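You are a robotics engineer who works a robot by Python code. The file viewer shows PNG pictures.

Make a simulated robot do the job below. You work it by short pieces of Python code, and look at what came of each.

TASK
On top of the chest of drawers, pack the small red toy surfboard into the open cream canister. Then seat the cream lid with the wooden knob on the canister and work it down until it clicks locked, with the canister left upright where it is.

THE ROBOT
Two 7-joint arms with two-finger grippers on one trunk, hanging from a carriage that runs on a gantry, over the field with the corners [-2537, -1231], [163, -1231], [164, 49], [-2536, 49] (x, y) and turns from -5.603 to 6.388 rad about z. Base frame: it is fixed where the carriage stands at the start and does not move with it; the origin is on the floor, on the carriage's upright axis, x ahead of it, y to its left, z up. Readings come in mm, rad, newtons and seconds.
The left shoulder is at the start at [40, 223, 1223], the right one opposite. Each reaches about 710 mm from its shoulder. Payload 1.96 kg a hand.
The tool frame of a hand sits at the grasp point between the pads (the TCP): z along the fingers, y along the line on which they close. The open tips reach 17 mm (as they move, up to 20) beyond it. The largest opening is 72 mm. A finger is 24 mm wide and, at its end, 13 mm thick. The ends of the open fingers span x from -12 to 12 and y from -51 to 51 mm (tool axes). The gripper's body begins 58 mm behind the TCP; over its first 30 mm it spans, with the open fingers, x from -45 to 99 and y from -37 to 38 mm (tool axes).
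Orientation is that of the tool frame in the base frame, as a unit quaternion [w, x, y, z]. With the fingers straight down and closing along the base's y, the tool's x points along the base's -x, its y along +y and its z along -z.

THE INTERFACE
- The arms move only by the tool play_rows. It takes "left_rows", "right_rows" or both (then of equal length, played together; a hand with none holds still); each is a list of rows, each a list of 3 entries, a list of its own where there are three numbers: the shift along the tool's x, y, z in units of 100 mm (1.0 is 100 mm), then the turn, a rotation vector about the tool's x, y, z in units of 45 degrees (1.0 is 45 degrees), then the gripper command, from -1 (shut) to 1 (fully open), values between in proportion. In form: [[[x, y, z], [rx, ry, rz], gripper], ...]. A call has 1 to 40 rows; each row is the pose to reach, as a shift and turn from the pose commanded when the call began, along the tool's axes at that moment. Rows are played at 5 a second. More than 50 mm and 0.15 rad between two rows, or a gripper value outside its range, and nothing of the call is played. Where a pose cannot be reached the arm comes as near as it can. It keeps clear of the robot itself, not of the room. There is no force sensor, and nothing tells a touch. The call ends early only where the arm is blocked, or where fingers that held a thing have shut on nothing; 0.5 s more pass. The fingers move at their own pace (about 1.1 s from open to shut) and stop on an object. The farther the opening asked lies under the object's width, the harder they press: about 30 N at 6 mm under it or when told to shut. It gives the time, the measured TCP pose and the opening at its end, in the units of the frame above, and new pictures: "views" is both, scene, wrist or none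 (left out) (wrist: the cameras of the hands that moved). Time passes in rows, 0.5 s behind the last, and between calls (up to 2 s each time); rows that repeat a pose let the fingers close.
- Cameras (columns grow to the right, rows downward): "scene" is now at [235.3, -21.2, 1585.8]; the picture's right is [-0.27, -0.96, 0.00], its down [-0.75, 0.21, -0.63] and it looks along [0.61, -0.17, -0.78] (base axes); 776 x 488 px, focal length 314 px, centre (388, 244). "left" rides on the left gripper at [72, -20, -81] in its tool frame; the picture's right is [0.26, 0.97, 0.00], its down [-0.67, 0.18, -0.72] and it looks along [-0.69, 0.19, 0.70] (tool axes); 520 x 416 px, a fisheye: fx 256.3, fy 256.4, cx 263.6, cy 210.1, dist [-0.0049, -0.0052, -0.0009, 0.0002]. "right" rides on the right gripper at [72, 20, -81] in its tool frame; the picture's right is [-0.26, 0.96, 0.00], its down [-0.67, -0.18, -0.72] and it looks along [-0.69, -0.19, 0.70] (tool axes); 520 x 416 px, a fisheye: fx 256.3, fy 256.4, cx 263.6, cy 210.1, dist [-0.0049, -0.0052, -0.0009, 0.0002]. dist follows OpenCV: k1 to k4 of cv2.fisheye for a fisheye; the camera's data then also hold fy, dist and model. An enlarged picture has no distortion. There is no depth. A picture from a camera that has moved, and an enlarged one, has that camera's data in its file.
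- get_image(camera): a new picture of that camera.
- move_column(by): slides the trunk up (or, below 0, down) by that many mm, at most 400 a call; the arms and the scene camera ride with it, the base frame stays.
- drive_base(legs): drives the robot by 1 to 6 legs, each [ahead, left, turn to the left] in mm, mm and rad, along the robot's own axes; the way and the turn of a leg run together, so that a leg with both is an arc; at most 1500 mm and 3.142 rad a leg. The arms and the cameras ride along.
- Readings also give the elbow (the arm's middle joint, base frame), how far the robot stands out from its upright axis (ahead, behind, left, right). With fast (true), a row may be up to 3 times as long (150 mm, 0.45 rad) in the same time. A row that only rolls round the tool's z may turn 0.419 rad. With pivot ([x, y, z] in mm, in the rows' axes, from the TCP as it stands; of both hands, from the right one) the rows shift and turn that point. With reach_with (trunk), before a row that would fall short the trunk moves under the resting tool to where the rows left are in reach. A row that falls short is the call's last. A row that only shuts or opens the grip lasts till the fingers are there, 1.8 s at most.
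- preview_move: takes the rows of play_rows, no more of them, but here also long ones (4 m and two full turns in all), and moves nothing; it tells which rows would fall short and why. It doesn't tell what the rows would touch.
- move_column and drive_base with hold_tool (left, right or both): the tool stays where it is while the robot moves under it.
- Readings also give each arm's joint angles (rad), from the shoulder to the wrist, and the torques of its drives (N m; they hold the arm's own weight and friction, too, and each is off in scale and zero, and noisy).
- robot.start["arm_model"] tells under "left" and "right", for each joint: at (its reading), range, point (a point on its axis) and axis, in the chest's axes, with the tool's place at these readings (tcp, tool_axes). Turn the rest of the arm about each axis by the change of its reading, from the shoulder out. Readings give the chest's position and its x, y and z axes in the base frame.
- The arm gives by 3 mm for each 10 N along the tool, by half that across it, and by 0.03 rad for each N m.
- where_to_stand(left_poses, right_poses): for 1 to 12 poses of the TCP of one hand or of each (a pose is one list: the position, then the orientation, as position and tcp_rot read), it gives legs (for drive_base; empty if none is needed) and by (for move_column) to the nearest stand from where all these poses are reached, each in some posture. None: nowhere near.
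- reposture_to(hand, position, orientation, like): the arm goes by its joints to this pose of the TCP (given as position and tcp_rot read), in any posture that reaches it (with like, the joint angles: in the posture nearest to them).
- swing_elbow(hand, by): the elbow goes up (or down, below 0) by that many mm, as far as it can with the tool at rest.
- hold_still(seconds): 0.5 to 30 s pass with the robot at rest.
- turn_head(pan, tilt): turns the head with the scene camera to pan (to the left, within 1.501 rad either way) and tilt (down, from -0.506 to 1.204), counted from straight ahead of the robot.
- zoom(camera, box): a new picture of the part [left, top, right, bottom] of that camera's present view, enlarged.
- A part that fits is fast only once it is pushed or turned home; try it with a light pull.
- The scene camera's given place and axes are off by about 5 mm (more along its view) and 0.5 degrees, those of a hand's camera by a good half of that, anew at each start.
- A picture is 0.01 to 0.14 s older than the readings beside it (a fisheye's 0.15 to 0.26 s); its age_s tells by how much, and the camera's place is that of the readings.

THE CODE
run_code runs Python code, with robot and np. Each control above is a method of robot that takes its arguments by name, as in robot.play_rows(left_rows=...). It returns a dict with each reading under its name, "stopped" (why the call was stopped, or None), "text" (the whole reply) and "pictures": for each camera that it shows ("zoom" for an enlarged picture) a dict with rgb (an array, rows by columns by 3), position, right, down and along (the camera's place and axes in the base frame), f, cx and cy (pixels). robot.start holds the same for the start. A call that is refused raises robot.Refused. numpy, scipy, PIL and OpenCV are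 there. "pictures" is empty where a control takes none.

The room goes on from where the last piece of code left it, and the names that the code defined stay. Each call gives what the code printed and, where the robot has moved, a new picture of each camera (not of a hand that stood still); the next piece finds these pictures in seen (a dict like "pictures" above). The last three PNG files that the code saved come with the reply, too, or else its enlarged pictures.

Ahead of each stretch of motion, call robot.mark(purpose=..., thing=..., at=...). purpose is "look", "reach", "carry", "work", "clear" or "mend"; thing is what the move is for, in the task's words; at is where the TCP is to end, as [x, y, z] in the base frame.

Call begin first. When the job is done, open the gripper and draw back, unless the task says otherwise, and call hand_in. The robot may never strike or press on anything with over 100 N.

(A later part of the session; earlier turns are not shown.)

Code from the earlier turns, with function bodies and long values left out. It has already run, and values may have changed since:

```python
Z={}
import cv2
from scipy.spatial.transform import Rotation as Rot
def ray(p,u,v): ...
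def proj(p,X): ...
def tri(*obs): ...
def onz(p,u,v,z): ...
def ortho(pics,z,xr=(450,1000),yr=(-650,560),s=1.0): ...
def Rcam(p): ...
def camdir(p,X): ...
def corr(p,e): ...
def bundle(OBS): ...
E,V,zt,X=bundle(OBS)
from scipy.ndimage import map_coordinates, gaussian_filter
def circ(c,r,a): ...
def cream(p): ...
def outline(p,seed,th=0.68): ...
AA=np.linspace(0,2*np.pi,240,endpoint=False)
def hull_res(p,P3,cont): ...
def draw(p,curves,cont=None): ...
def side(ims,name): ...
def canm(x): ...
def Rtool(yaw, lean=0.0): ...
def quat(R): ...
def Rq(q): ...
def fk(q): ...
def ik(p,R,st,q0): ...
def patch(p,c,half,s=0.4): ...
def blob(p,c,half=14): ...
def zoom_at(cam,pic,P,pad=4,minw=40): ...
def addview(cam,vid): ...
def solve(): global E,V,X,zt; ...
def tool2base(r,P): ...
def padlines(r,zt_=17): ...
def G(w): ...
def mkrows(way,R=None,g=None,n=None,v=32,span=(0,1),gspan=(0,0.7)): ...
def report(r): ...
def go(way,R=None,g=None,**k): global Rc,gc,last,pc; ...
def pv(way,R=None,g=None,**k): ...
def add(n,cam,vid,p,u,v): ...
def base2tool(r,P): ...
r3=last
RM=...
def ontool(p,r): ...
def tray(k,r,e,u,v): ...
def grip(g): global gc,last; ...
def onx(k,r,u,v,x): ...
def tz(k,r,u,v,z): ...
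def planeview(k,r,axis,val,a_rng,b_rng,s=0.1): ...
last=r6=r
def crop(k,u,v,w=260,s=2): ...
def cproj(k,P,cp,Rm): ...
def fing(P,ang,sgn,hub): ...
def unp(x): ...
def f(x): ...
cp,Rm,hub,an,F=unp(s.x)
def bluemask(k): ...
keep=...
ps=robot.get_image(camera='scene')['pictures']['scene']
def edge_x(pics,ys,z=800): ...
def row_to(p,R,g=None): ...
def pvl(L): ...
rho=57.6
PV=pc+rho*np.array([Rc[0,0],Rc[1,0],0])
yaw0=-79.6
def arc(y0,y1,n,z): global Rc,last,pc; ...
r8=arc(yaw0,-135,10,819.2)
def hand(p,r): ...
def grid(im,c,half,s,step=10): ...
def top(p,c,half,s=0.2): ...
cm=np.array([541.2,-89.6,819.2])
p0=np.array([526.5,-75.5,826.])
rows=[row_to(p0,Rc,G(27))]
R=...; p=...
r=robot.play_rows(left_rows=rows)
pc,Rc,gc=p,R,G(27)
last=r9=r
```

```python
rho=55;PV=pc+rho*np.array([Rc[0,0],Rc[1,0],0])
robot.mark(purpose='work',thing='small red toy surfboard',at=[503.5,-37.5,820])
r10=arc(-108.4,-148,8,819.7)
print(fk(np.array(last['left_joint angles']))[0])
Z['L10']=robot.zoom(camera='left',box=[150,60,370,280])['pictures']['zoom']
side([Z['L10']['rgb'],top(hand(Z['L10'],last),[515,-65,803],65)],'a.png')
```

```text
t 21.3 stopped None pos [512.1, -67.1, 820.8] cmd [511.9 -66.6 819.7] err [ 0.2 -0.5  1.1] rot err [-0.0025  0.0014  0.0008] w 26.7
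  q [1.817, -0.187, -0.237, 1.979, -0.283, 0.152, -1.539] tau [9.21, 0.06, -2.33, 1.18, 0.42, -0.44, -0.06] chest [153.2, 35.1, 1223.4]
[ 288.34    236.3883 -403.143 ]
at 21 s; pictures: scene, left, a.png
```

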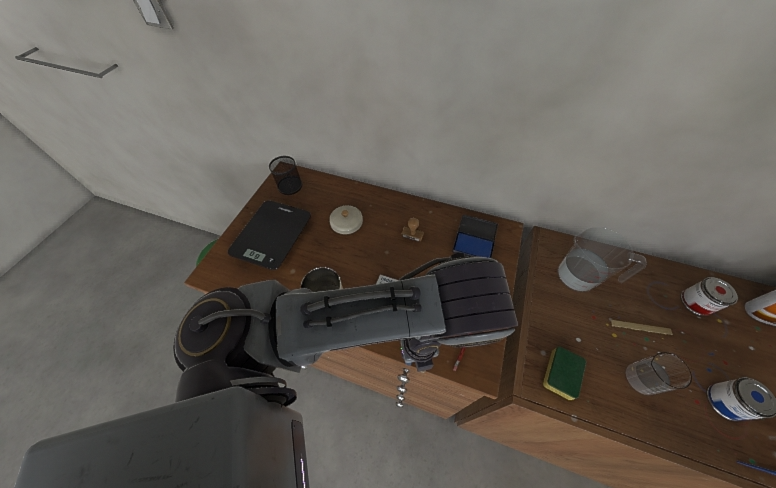

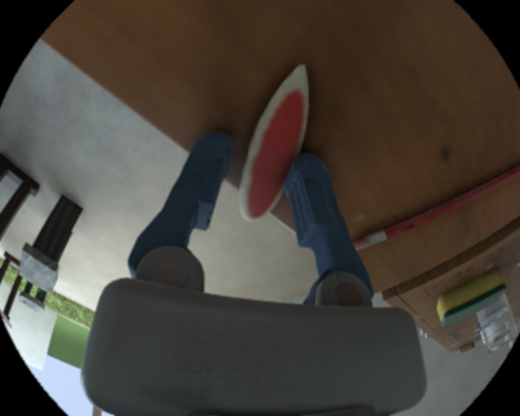

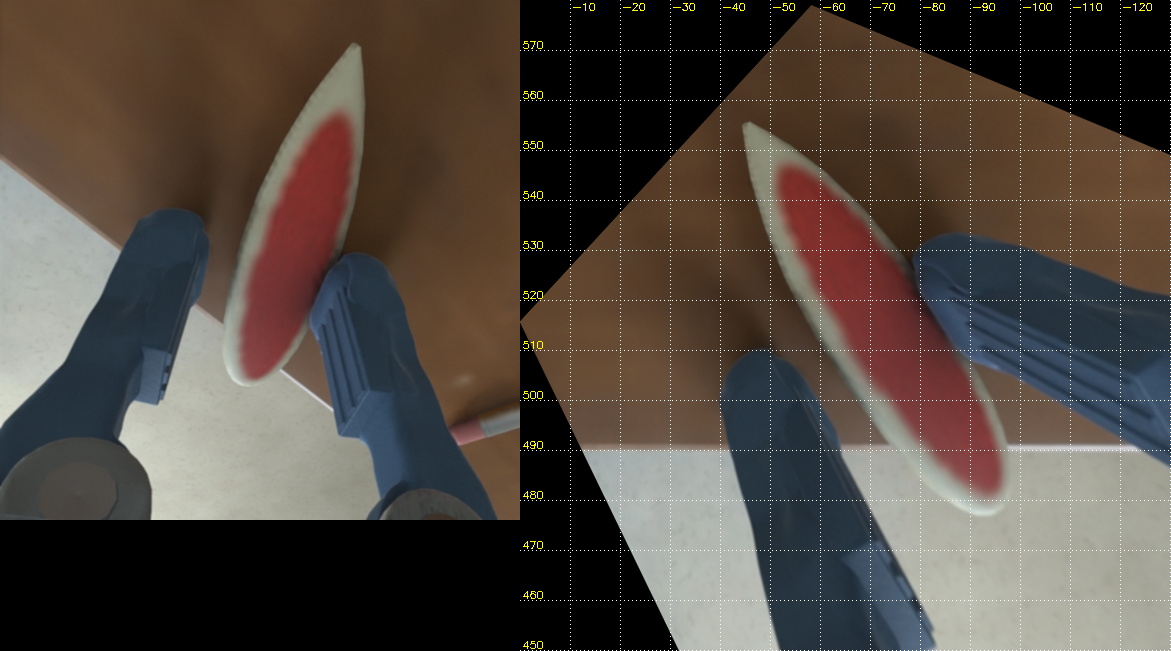

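```python
rho=81.6;PV=pc+rho*np.array([Rc[0,0],Rc[1,0],0])
robot.mark(purpose='work',thing='small red toy surfboard',at=[499.5,-23.4,820])
r11=arc(-148,-180,9,819.8)
print(fk(np.array(last['left_joint angles']))[0])
Z['L11']=robot.zoom(camera='left',box=[150,50,370,270])['pictures']['zoom']
side([Z['L11']['rgb'],top(hand(Z['L11'],last),[505,-30,803],65)],'a.png')
```

```text
t 23.9 stopped None pos [501.3, -23.8, 818.6] cmd [499.5 -23.3 819.8] err [ 1.8 -0.5 -1.2] rot err [-0.002  0.004 -0.002] w 26.0
  q [1.784, -0.18, -0.297, 2.114, -0.347, 0.302, -2.175] tau [8.11, 1.01, -3.49, 1.03, 0.96, -0.1, -0.11] chest [152.5, 34.8, 1222.1]
[ 245.9751  252.5339 -402.1176]
at 24 s; pictures: scene, left, a.png
```

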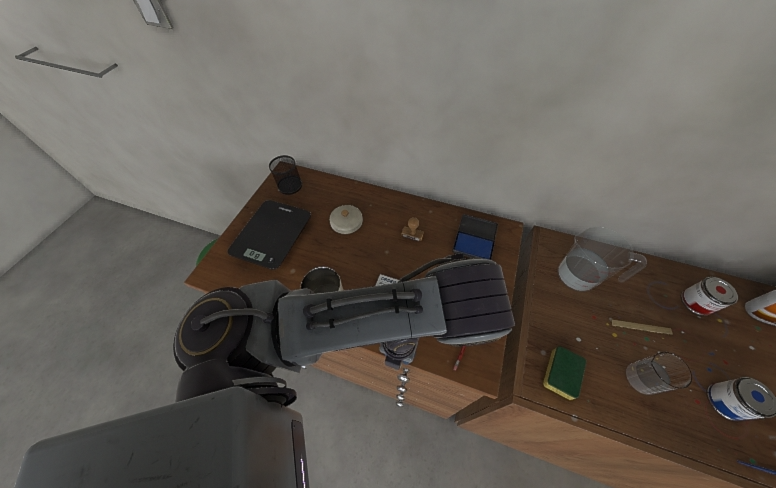

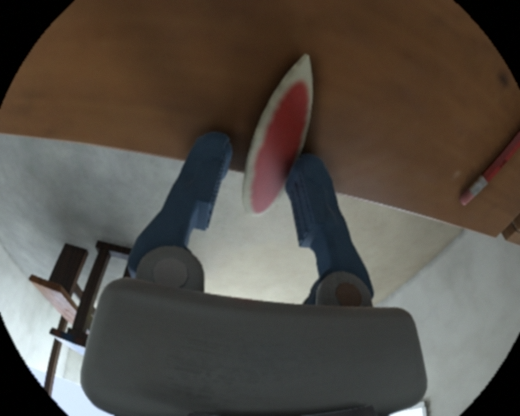

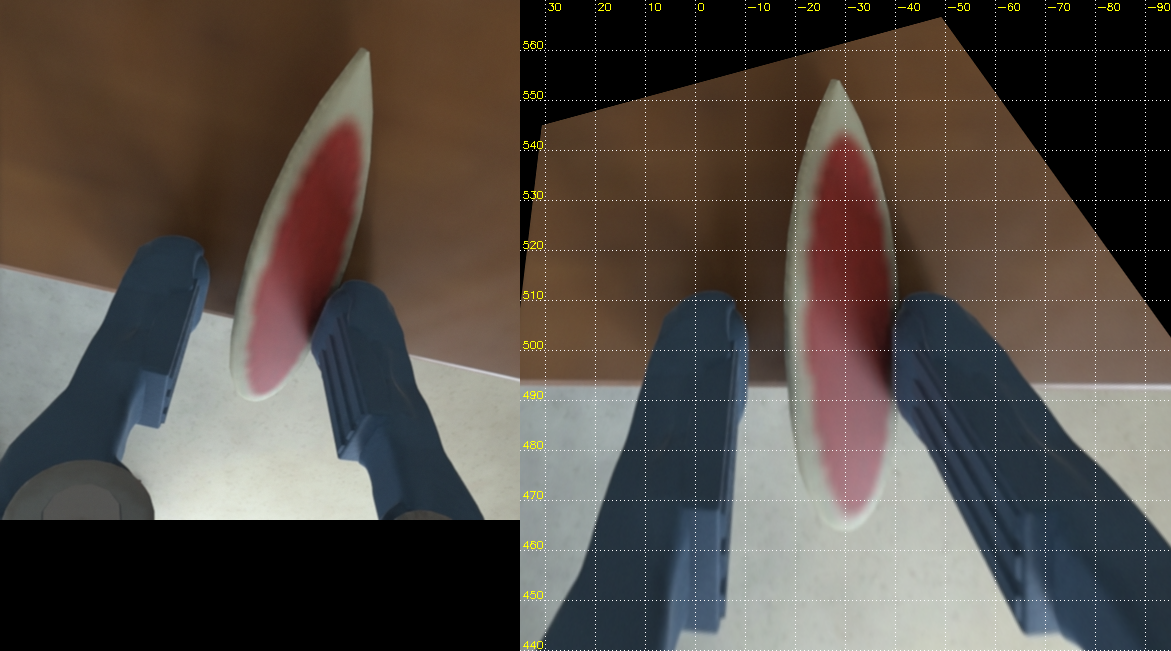

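```python
robot.mark(purpose='reach',thing='small red toy surfboard',at=[470,-27,808])
rows=[row_to([500,-24.5,821.5],Rc,G(27)),row_to([500,-25,823.5],Rc,G(42)),row_to([499.5,-25.5,825.5],Rc,G(42)),row_to([498.5,-26,827],Rtool(-180,1),G(42))]
for s_ in(.12,.3,.52,.74,.92,1):
    p=np.array([499-29*s_,-26.5,828-6*s_**3]);R=Rtool(-180,30*s_);rows.append(row_to(p,R,G(42)))
print(robot.preview_move(left_rows=rows)['text'])
r=robot.play_rows(left_rows=rows);pc,Rc,gc=p,R,G(42);last=r12=r;report(r)
Z['L12']=robot.zoom(camera='left',box=[150,20,370,240])['pictures']['zoom']
Z['S12']=zoom_at('scene',ps,circ([505,-30,805],70,AA))
side([Z['L12']['rgb'],top(hand(Z['L12'],last),[505,-30,804],65,.25),top(corr(Z['S12'],E['scene']),[505,-30,802],65,.25)],'a.png')
```

```text
every row is in reach
t 26.3 stopped None pos [471.1, -27.1, 822.2] cmd [470.  -26.5 822. ] err [ 1.1 -0.6  0.2] rot err [-0.001   0.006   0.0039] w 41.8
  q [1.618, -0.407, 0.241, 2.145, 0.845, 0.469, -1.342] tau [8.29, -0.14, 0.05, 1.95, 1.01, -0.15, 0.03] chest [152.8, 35.3, 1222.4]
at 26 s; pictures: scene, left, a.png
```

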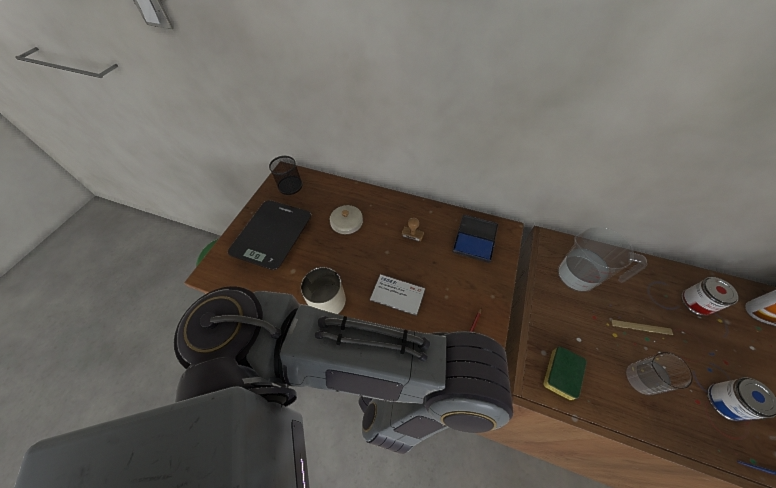

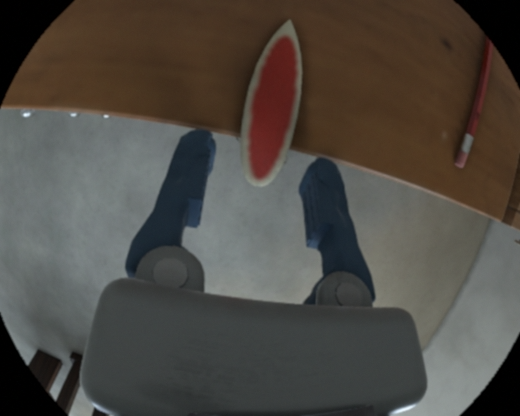

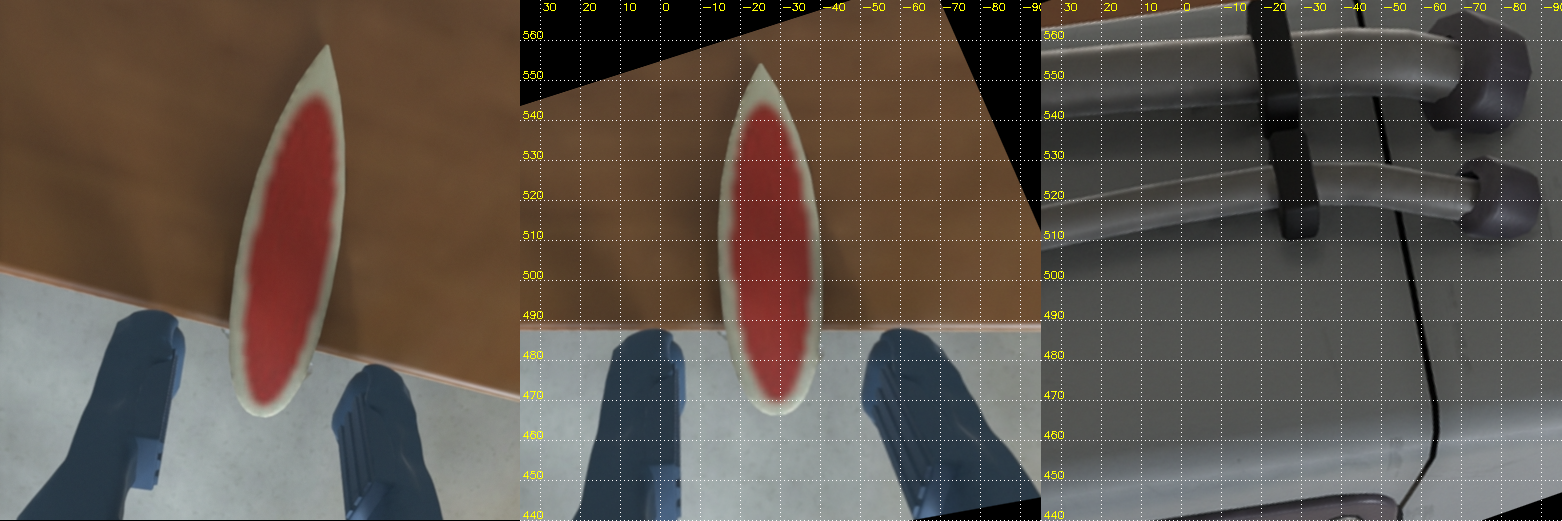

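```python
rows=[row_to([468.8,-27.2,819],Rc,G(34)),row_to([468.6,-27.7,812],Rc,G(34)),row_to([468.8,-27.7,807.5],Rc,G(34))]
r=robot.play_rows(left_rows=rows);pc,gc=np.array([468.8,-27.7,807.5]),G(34);last=r13=r;report(r)
Z['L13']=robot.zoom(camera='left',box=[150,20,370,240])['pictures']['zoom']
if not r['stopped'] and abs(r['left_position'][2]-807.5)<3:
    r14=grip(G(16))
    Z['L14']=robot.zoom(camera='left',box=[150,20,370,240])['pictures']['zoom']
    side([Z['L13']['rgb'],Z['L14']['rgb']],'a.png')
```

```text
t 27.4 stopped None pos [469.0, -26.9, 805.6] cmd [468.8 -27.7 807.5] err [ 0.2  0.8 -1.9] rot err [-0.001   0.006   0.0039] w 33.2
  q [1.539, -0.319, 0.283, 2.079, 0.934, 0.499, -1.395] tau [8.35, 0.45, -0.06, 1.95, 0.89, -0.05, -0.03] chest [153.6, 35.7, 1222.6]
t 28.1 stopped None pos [469.0, -27.0, 805.4] cmd [468.8 -27.7 807.5] err [ 0.2  0.7 -2.1] rot err [-0.001   0.006   0.0039] w 15.7
  q [1.539, -0.319, 0.283, 2.079, 0.934, 0.499, -1.395] tau [8.79, -0.18, 0.22, 2.1, 0.98, -0.05, 0.0] chest [153.6, 35.6, 1222.6]
at 28 s; pictures: scene, left, a.png
```

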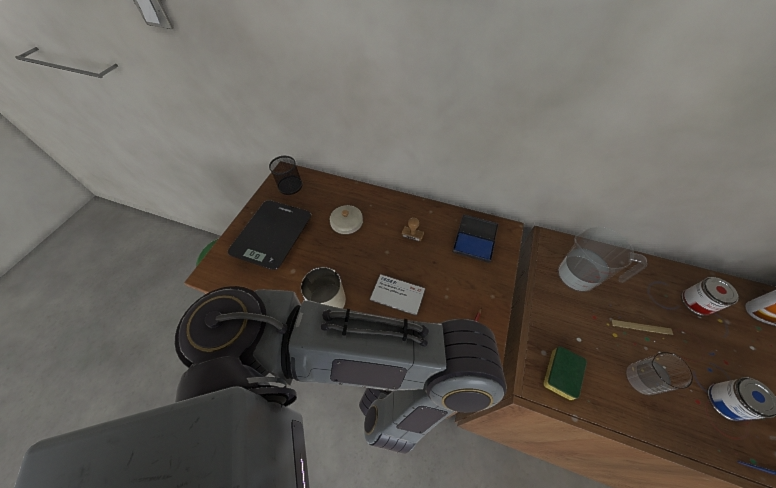

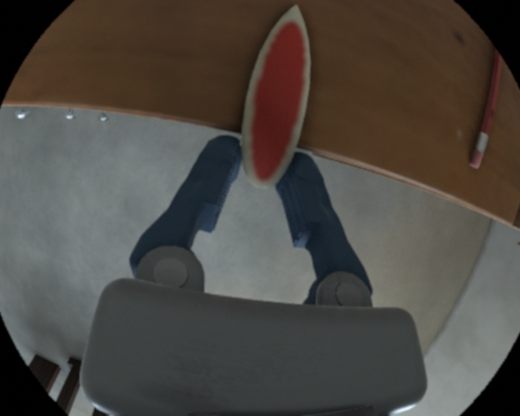

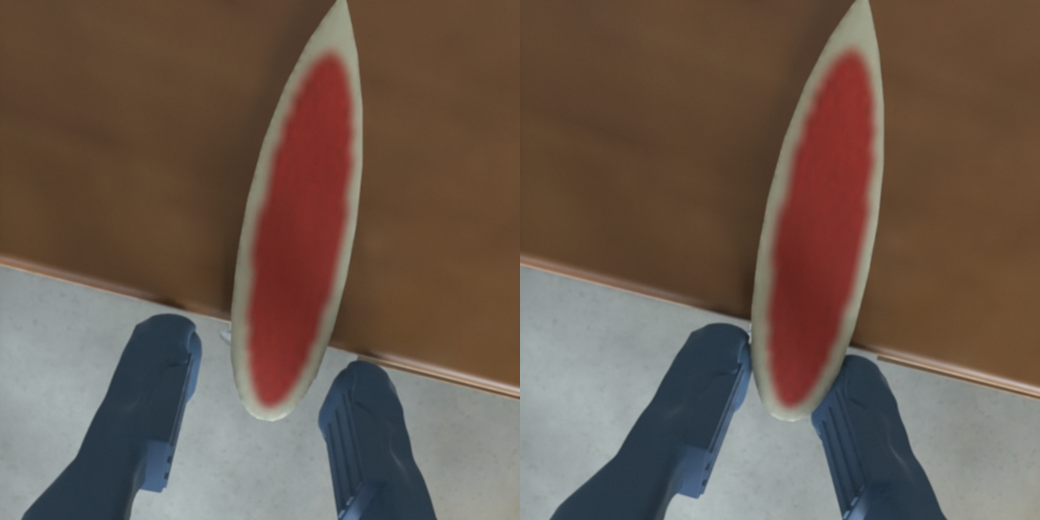

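```python
from scipy.spatial import cKDTree
def fang(k,lo_=-0.33,hi_=0.22):
    m=bluemask(k);P=keep[::40];P=P[P[:,0]>2];best=[]
    A=np.arange(lo_,hi_,0.002)
    for a_ in A:
        uv=cproj(k,fing(P,a_,-1,hub),cp,Rm);best.append(map_coordinates(m,[uv[:,1],uv[:,0]],order=1).mean())
    return round(float(A[np.argmax(best)]),3)
for k,w in[('L3surf',41.9),('L5surf',36),('L13',33.2),('L9surf',27.2),('L6surf',21.9),('L14',15.7),('L4surf',12.4),('L7surf',9.8),('L8surf',11.1)]: print(k,w,fang(k))
im,_=patch(hand(Z['L12'],r12),[505,-30,804],65,.25);f_=gaussian_filter(im.astype(float),(1,1,0))
m=((f_[...,0]>2.0*f_[...,1])|((f_[...,1]>0.85*f_[...,0])&(f_[...,2]<0.93*f_[...,1]))).astype(np.uint8)
m=cv2.morphologyEx(cv2.morphologyEx(m,cv2.MORPH_CLOSE,np.ones((9,9))),cv2.MORPH_OPEN,np.ones((9,5)));m[:,:190]=0;m[:,310:]=0
w=m.sum(1)*.25;xs=570-.25*np.arange(len(w));print(xs[w>0].min(),xs[w>0].max(),(w*xs).sum()/w.sum(),(w*w*xs).sum()/(w*w).sum())
print([(x,float(w[int((570-x)*4)])) for x in range(468,520,3)])
side([top(hand(Z['L14'],r14),[490,-30,803],40,.12)],'a.png')
```

```text
L3surf 41.9 -0.03
L5surf 36 -0.076
L13 33.2 -0.098
L9surf 27.2 -0.148
L6surf 21.9 -0.188
L14 15.7 -0.222
L4surf 12.4 -0.264
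L7surf 9.8 -0.268
L8surf 11.1 -0.276
467.25 554.0 507.7139282204346 506.47237327704454
[(468, 6.0), (471, 12.0), (474, 15.25), (477, 17.75), (480, 21.75), (483, 22.25), (486, 23.25), (489, 25.25), (492, 25.25), (495, 25.5), (498, 26.0), (501, 26.25), (504, 26.25), (507, 26.25), (510, 26.0), (513, 25.75), (516, 25.25), (519, 24.5)]
at 28 s; pictures: a.png
```

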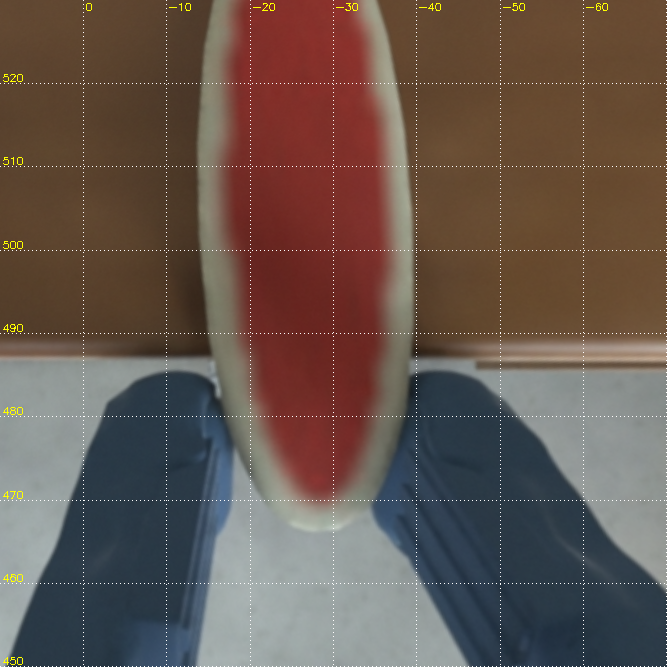

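```python
robot.mark(purpose='work',thing='small red toy surfboard',at=[458.5,-27.5,807])
r15=go([pc+[-10.3,0,0.3]],n=3)
Z['L15']=robot.zoom(camera='left',box=[150,20,370,240])['pictures']['zoom']
side([Z['L15']['rgb'],top(hand(Z['L15'],r15),[490,-30,803],40,.15)],'a.png')
```

```text
t 29.1 stopped None pos [459.1, -27.8, 805.7] cmd [458.5 -27.7 807.8] err [ 0.6 -0.1 -2.1] rot err [0.0028 0.0016 0.0049] w 15.7
  q [1.497, -0.271, 0.367, 2.061, 1.047, 0.508, -1.395] tau [8.21, 0.09, 0.92, 1.83, 0.99, 0.03, -0.03] chest [153.7, 35.7, 1223.1]
at 29 s; pictures: scene, left, a.png
```

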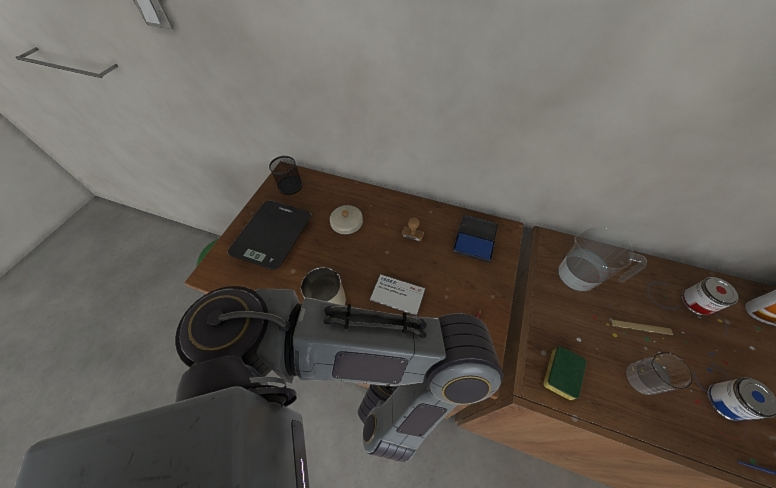

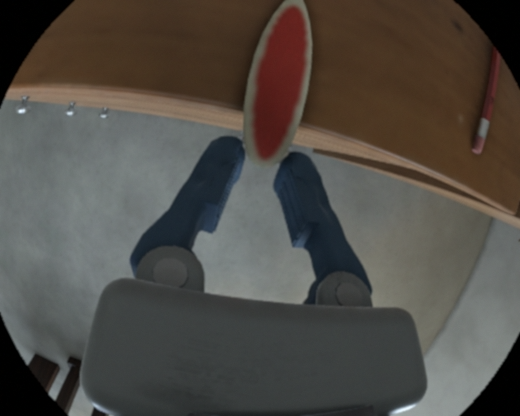

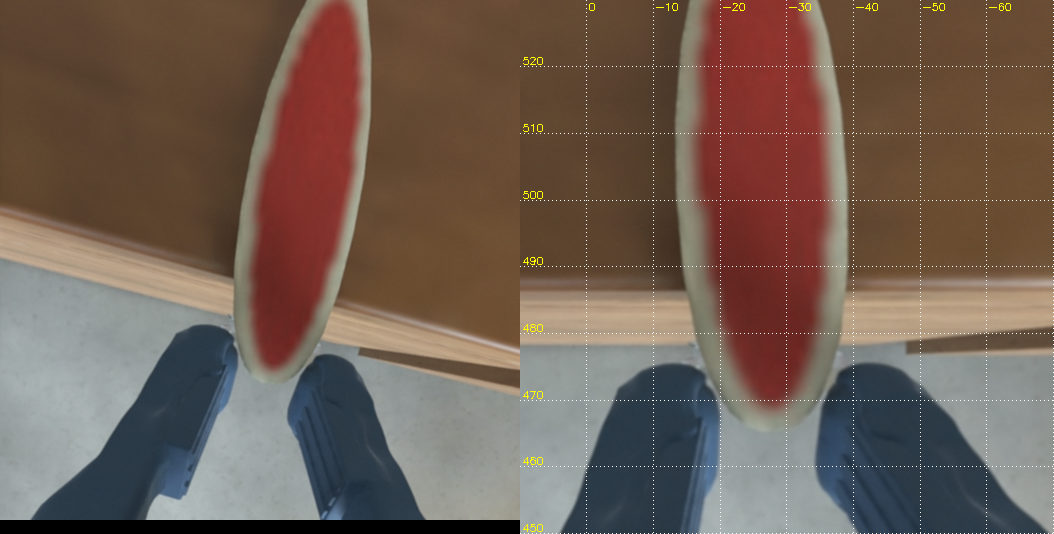

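```python
robot.mark(purpose='mend',thing='small red toy surfboard',at=[470,-27.5,809])
tgt=np.array([469.6,-27.7,810.7])
rows=[row_to(pc+(tgt-pc)*s_,Rc,G(29)) for s_ in(.05,.15,.35,.7,1)]
r=robot.play_rows(left_rows=rows);pc,gc=tgt,G(29);last=r16=r;report(r)
Z['L16']=robot.zoom(camera='left',box=[150,20,370,240])['pictures']['zoom']
if not r['stopped']:
    r17=grip(G(14))
    Z['L17']=robot.zoom(camera='left',box=[150,20,370,240])['pictures']['zoom']
    side([Z['L16']['rgb'],Z['L17']['rgb'],top(hand(Z['L17'],r17),[490,-30,803],40,.15)],'a.png');print(fang('L15'),fang('L17'))
```

```text
t 30.9 stopped None pos [468.5, -27.9, 808.8] cmd [469.6 -27.7 810.7] err [-1.1 -0.2 -1.9] rot err [0.0009 0.0016 0.0044] w 28.2
  q [1.501, -0.18, 0.398, 2.073, 1.084, 0.548, -1.452] tau [9.34, 0.3, 0.67, 2.34, 0.89, 0.05, -0.03] chest [152.4, 35.8, 1222.8]
t 31.7 stopped None pos [468.8, -27.8, 808.7] cmd [469.6 -27.7 810.7] err [-0.8 -0.1 -2. ] rot err [0.0009 0.0016 0.0044] w 13.5
  q [1.501, -0.18, 0.396, 2.073, 1.084, 0.548, -1.452] tau [8.81, -0.28, 0.87, 2.03, 0.96, -0.03, 0.02] chest [152.3, 35.7, 1222.8]
-0.24 -0.254
at 32 s; pictures: scene, left, a.png
```

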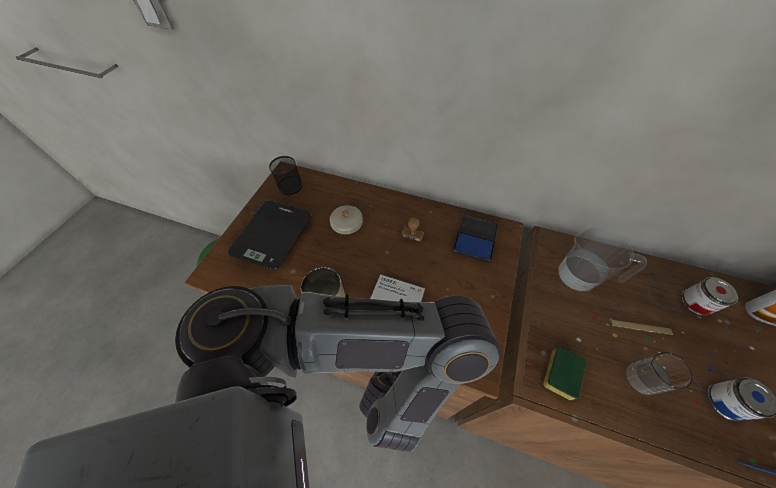

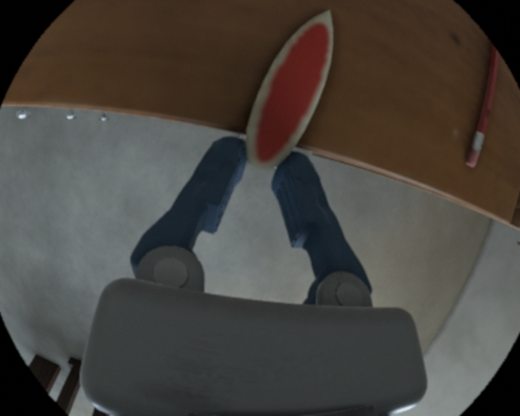

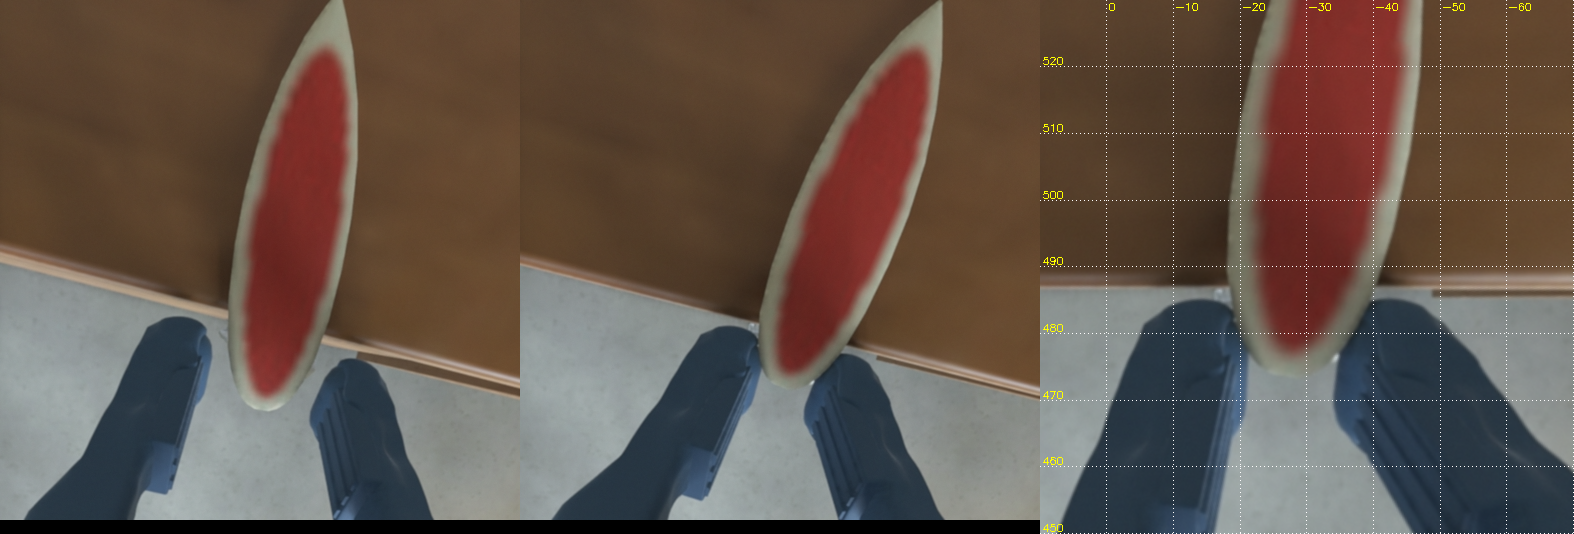

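```python
Z['L18']=robot.zoom(camera='left',box=[180,0,380,200])['pictures']['zoom']
side([Z['L18']['rgb'],top(hand(Z['L18'],r17),[515,-30,805],55,.15)],'a.png')
def fkb(r):
    p,R,_,_=fk(np.array(r['left_joint angles']));Rb=Rot.from_euler('z',-0.9655).as_matrix();return Rb@p+[153,35.7,1222.6]
for r_ in(r3,r6,r9,r10,r11,r12,r13,r15,r17): print(fkb(r_).round(1),r_['left_position'])
```

```text
[574.5 -90.3 820.2] [574.9, -90.4, 819.9]
[575.6 -90.  819.8] [575.1, -89.5, 820.1]
[541.4 -90.5 819.8] [541.6, -90.9, 820.6]
[511.5 -66.9 819.5] [512.1, -67.1, 820.8]
[500.6 -22.9 820.5] [501.3, -23.8, 818.6]
[471.  -27.2 821.1] [471.1, -27.1, 822.2]
[469.6 -27.  806.8] [469.0, -26.9, 805.6]
[458.1 -28.9 805.3] [459.1, -27.8, 805.7]
[469.6 -27.8 809.1] [468.8, -27.8, 808.7]
at 32 s; pictures: a.png
```

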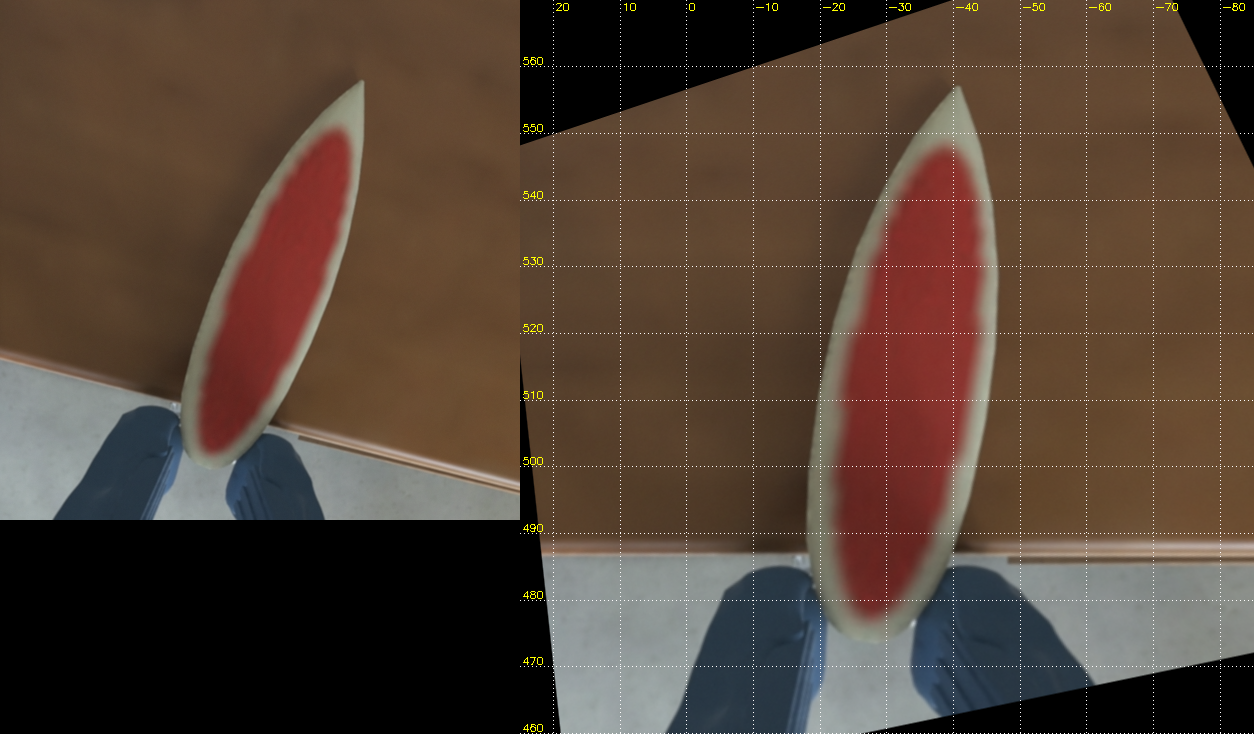

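```python
robot.mark(purpose='mend',thing='small red toy surfboard',at=[558,-41,821])
W=[(468,-27.7,813,20),(468,-27.7,822,20),(478,-29,831,20),(502,-32,834,7),(530,-37,834,7),(551,-40,831,7),(558,-41,825,7),(558,-41,820.8,7)]
rows=[row_to(w[:3],Rc,G(w[3]) if w[3]<10 else gc) for w in W]
print(robot.preview_move(left_rows=rows)['text'])
r=robot.play_rows(left_rows=rows);pc,gc=np.array(W[-1][:3],float),G(7);last=r19=r;report(r);print(fkb(r))
Z['S19']=zoom_at('scene',ps,circ([505,-30,805],70,AA))
Z['L19']=robot.zoom(camera='left',box=[150,110,350,310])['pictures']['zoom']
side([Z['L19']['rgb'],top(hand(Z['L19'],r19),[515,-30,804],60,.25),top(corr(Z['S19'],E['scene']),[515,-30,802],60,.25)],'a.png')
```

```text
every row is in reach
t 33.8 stopped None pos [559.4, -42.5, 819.2] cmd [558.  -41.  820.8] err [ 1.4 -1.5 -1.6] rot err [-0.0005  0.0036  0.0019] w 7.2
  q [1.674, 0.091, 0.255, 2.011, 0.791, 0.56, -1.922] tau [10.2, 0.43, 0.43, 0.77, 0.94, 0.29, 0.02] chest [152.4, 35.7, 1222.4]
[558.9955 -41.9139 820.2701]
at 34 s; pictures: scene, left, a.png
```

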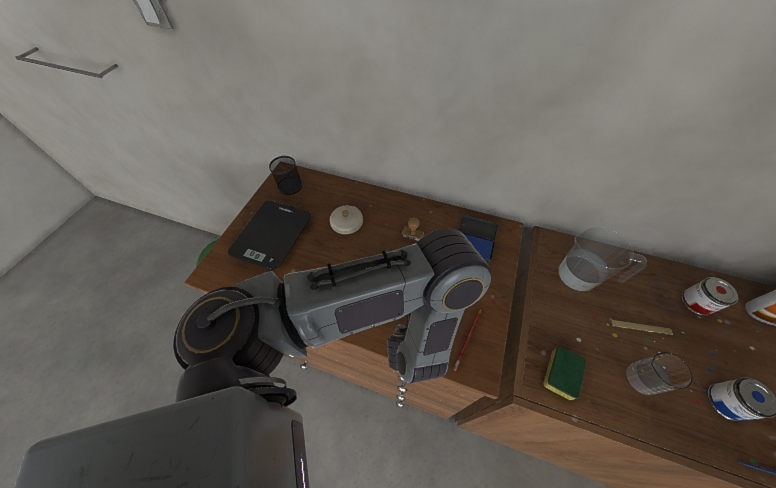

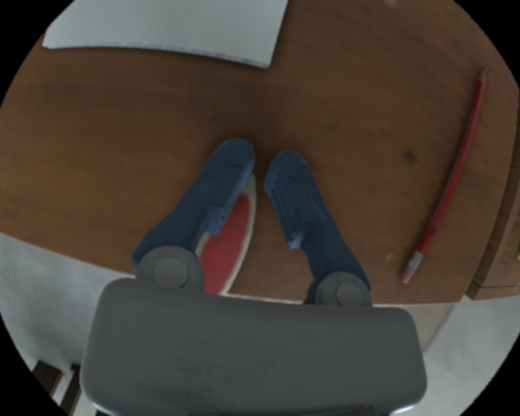

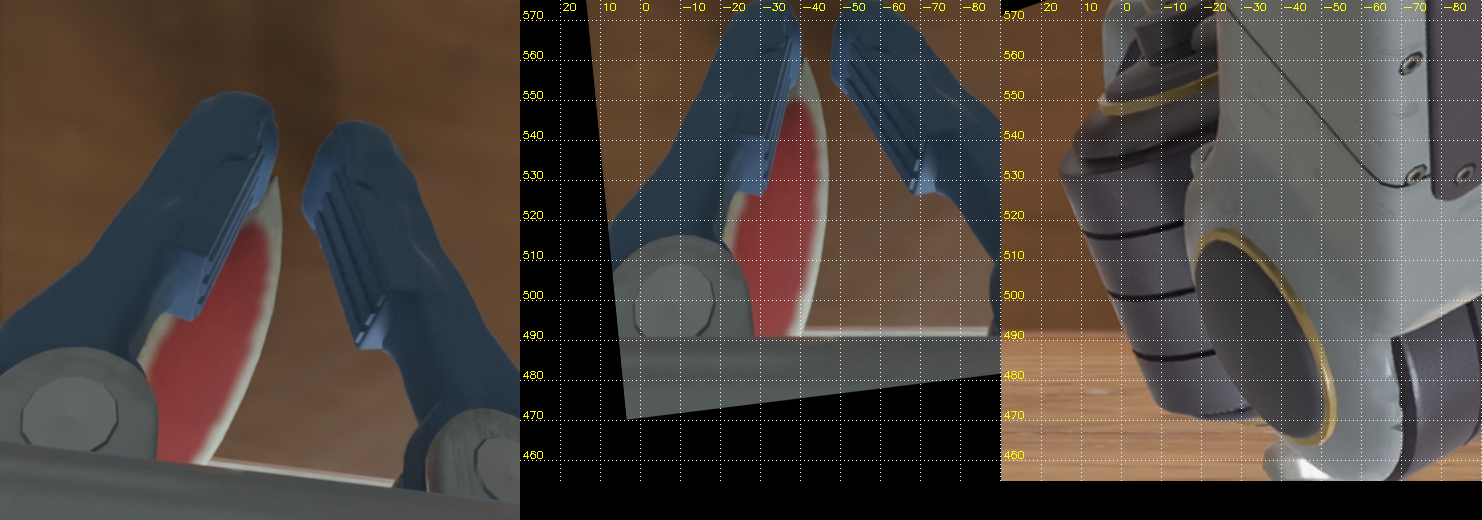

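```python
robot.mark(purpose='work',thing='small red toy surfboard',at=[535,-33.5,820])
r20=go([[548,-38.5,820.4],[535,-33,820.4]],n=6);print(fkb(r20))
def fresh(cam,box):
    robot.get_image(camera=cam);return robot.zoom(camera=cam,box=box)['pictures']['zoom']
Z['L20']=fresh('left',[150,110,350,310])
side([Z['L20']['rgb'],top(hand(Z['L20'],r20),[515,-30,803],45,.15)],'a.png')
```

```text
t 35.3 stopped None pos [536.8, -33.0, 821.0] cmd [535.  -33.  820.4] err [1.8 0.  0.6] rot err [-0.003   0.0036  0.0033] w 7.2
  q [1.639, 0.033, 0.29, 2.063, 0.873, 0.588, -1.787] tau [8.98, -0.32, 0.67, 1.86, 0.73, 0.08, 0.02] chest [152.6, 35.6, 1222.4]
[535.9386 -33.5272 820.2723]
at 35 s; pictures: scene, left, a.png
```

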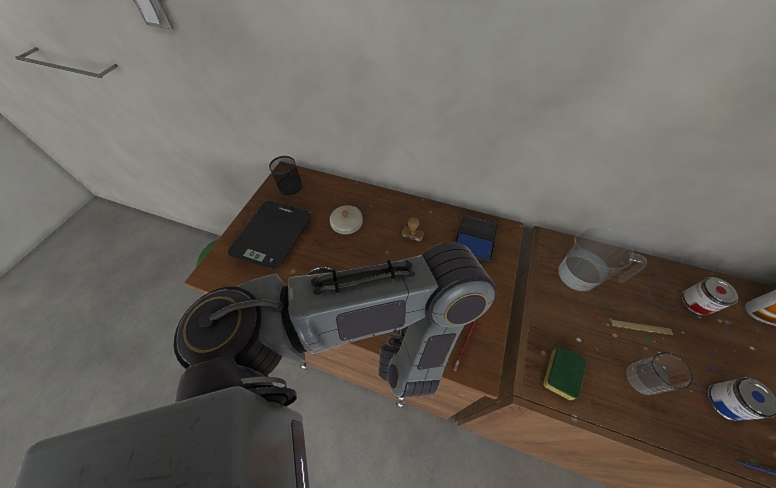

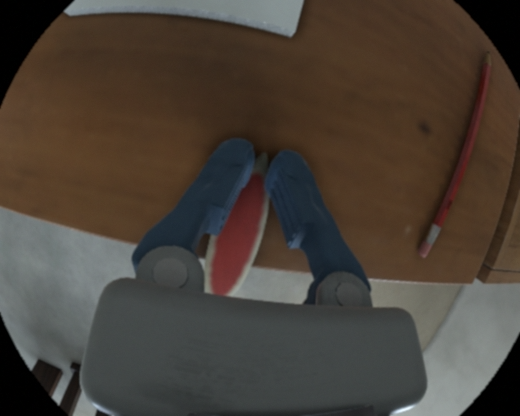

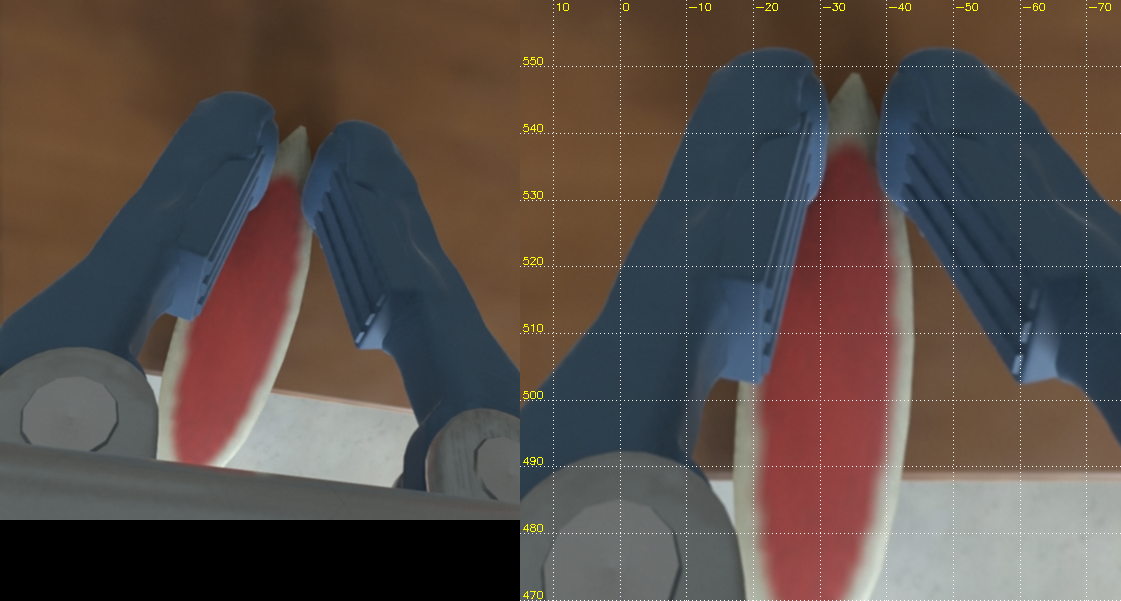

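```python
robot.mark(purpose='work',thing='small red toy surfboard',at=[527.5,-29,820])
r21=go([[527.5,-29,820.4]],n=3);print(fkb(r21))
Z['L21']=fresh('left',[150,110,350,310])
side([Z['L21']['rgb'],top(hand(Z['L21'],r21),[510,-30,803],45,.15)],'a.png')
```

```text
t 36.3 stopped None pos [528.6, -29.2, 819.5] cmd [527.5 -29.  820.4] err [ 1.1 -0.2 -0.9] rot err [-0.003   0.0036  0.0033] w 7.2
  q [1.623, 0.014, 0.3, 2.082, 0.902, 0.6, -1.737] tau [8.57, -0.37, 1.03, 2.05, 0.51, 0.04, 0.02] chest [152.7, 35.6, 1222.4]
[528.0879 -28.8717 819.9534]
at 36 s; pictures: scene, left, a.png
```

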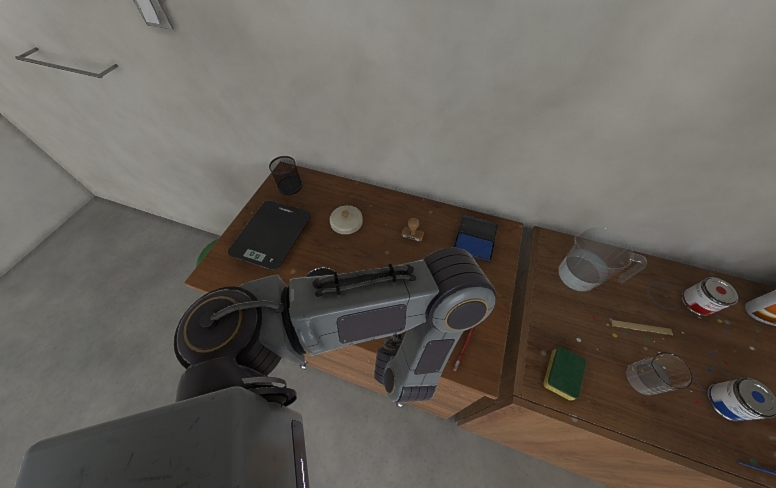

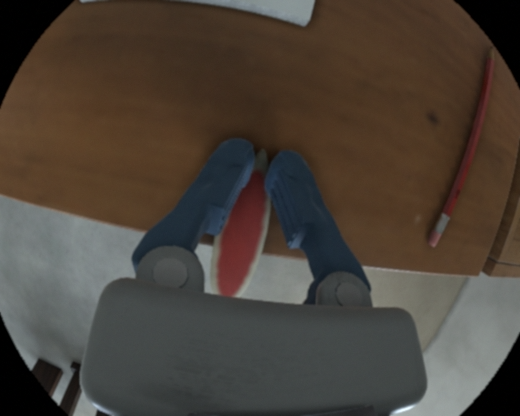

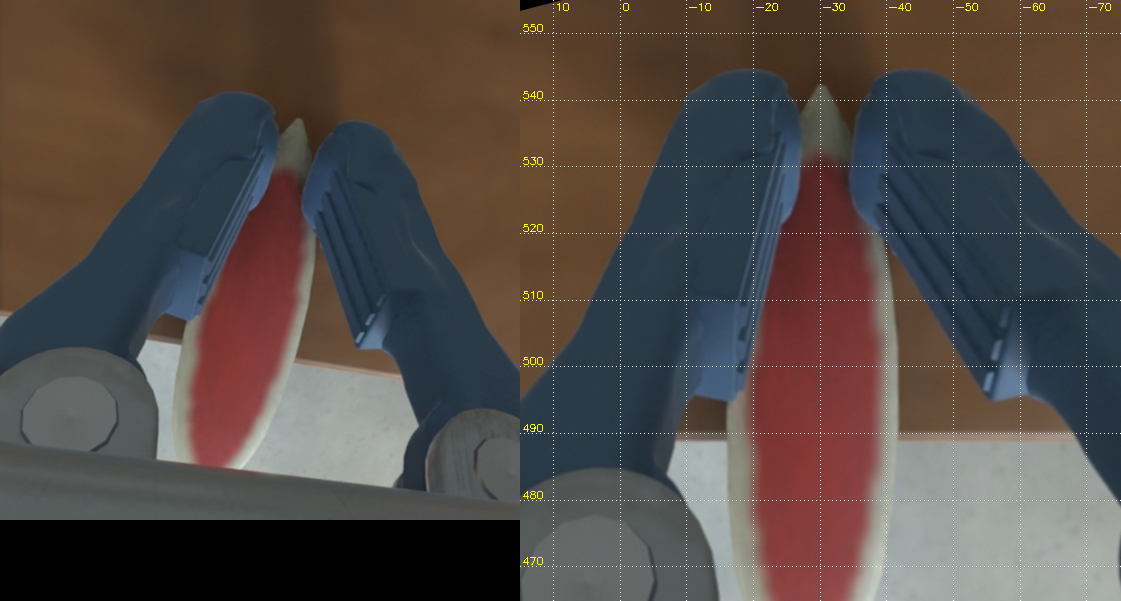

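```python
robot.mark(purpose='reach',thing='small red toy surfboard',at=[467,-28.5,805.5])
r22=go([[529,-29,825.5]],n=2);print(fkb(r22))
Z['L22']=fresh('left',[150,110,350,310])
side([Z['L22']['rgb'],top(hand(Z['L22'],r22),[510,-30,803],45,.15)],'a.png')
```

```text
t 37.1 stopped None pos [530.2, -28.6, 823.1] cmd [529.  -29.  825.5] err [ 1.2  0.4 -2.4] rot err [-0.001   0.006   0.0039] w 7.2
  q [1.641, 0.017, 0.3, 2.098, 0.901, 0.597, -1.74] tau [10.38, 0.59, 0.56, 1.59, 0.87, 0.05, -0.03] chest [152.4, 35.7, 1222.3]
[529.2512 -29.0593 824.418 ]
at 37 s; pictures: scene, left, a.png
```

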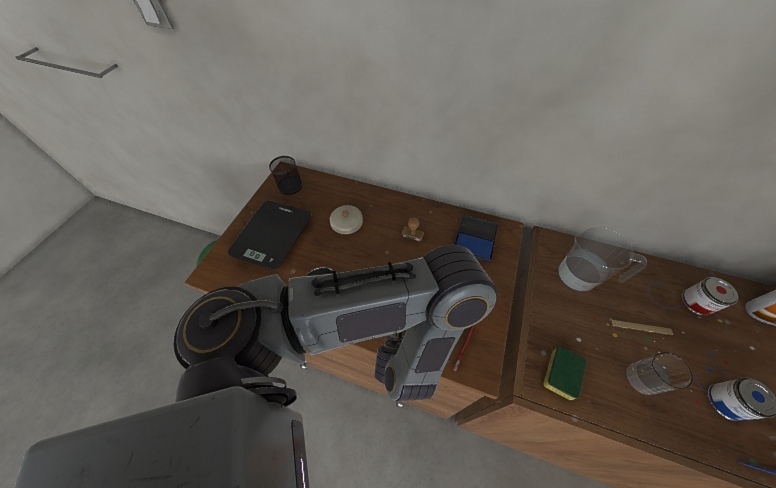

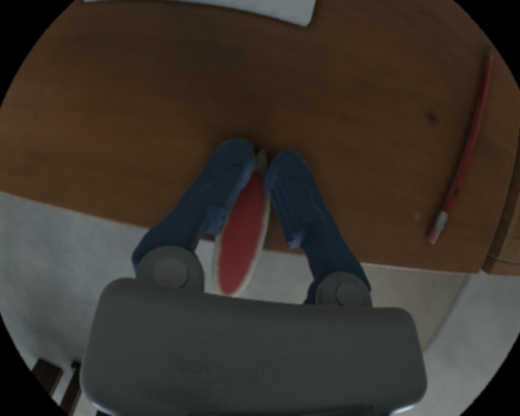

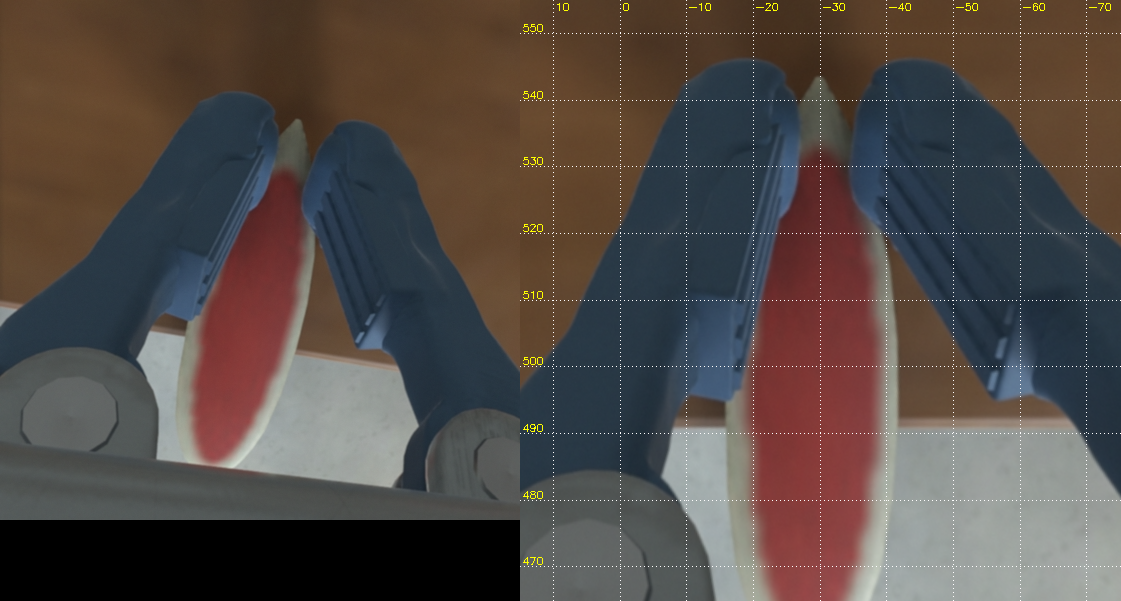

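```python
def rdg(r):
    q=dict(r);q['left_position']=fkb(r);return q
ims=[]
for k,r_ in[('L12',r12),('L21',r21),('L22',r22)]:
    p=hand(Z[k],rdg(r_));c=[500+(11 if k=='L12' else 0),-29,804.5]
    im=top(p,c,48,.12)[:,230:570];ims.append(np.clip(im*1.6,0,255).astype(np.uint8))
side(ims,'a.png')
```

```text
at 37 s; pictures: a.png
```

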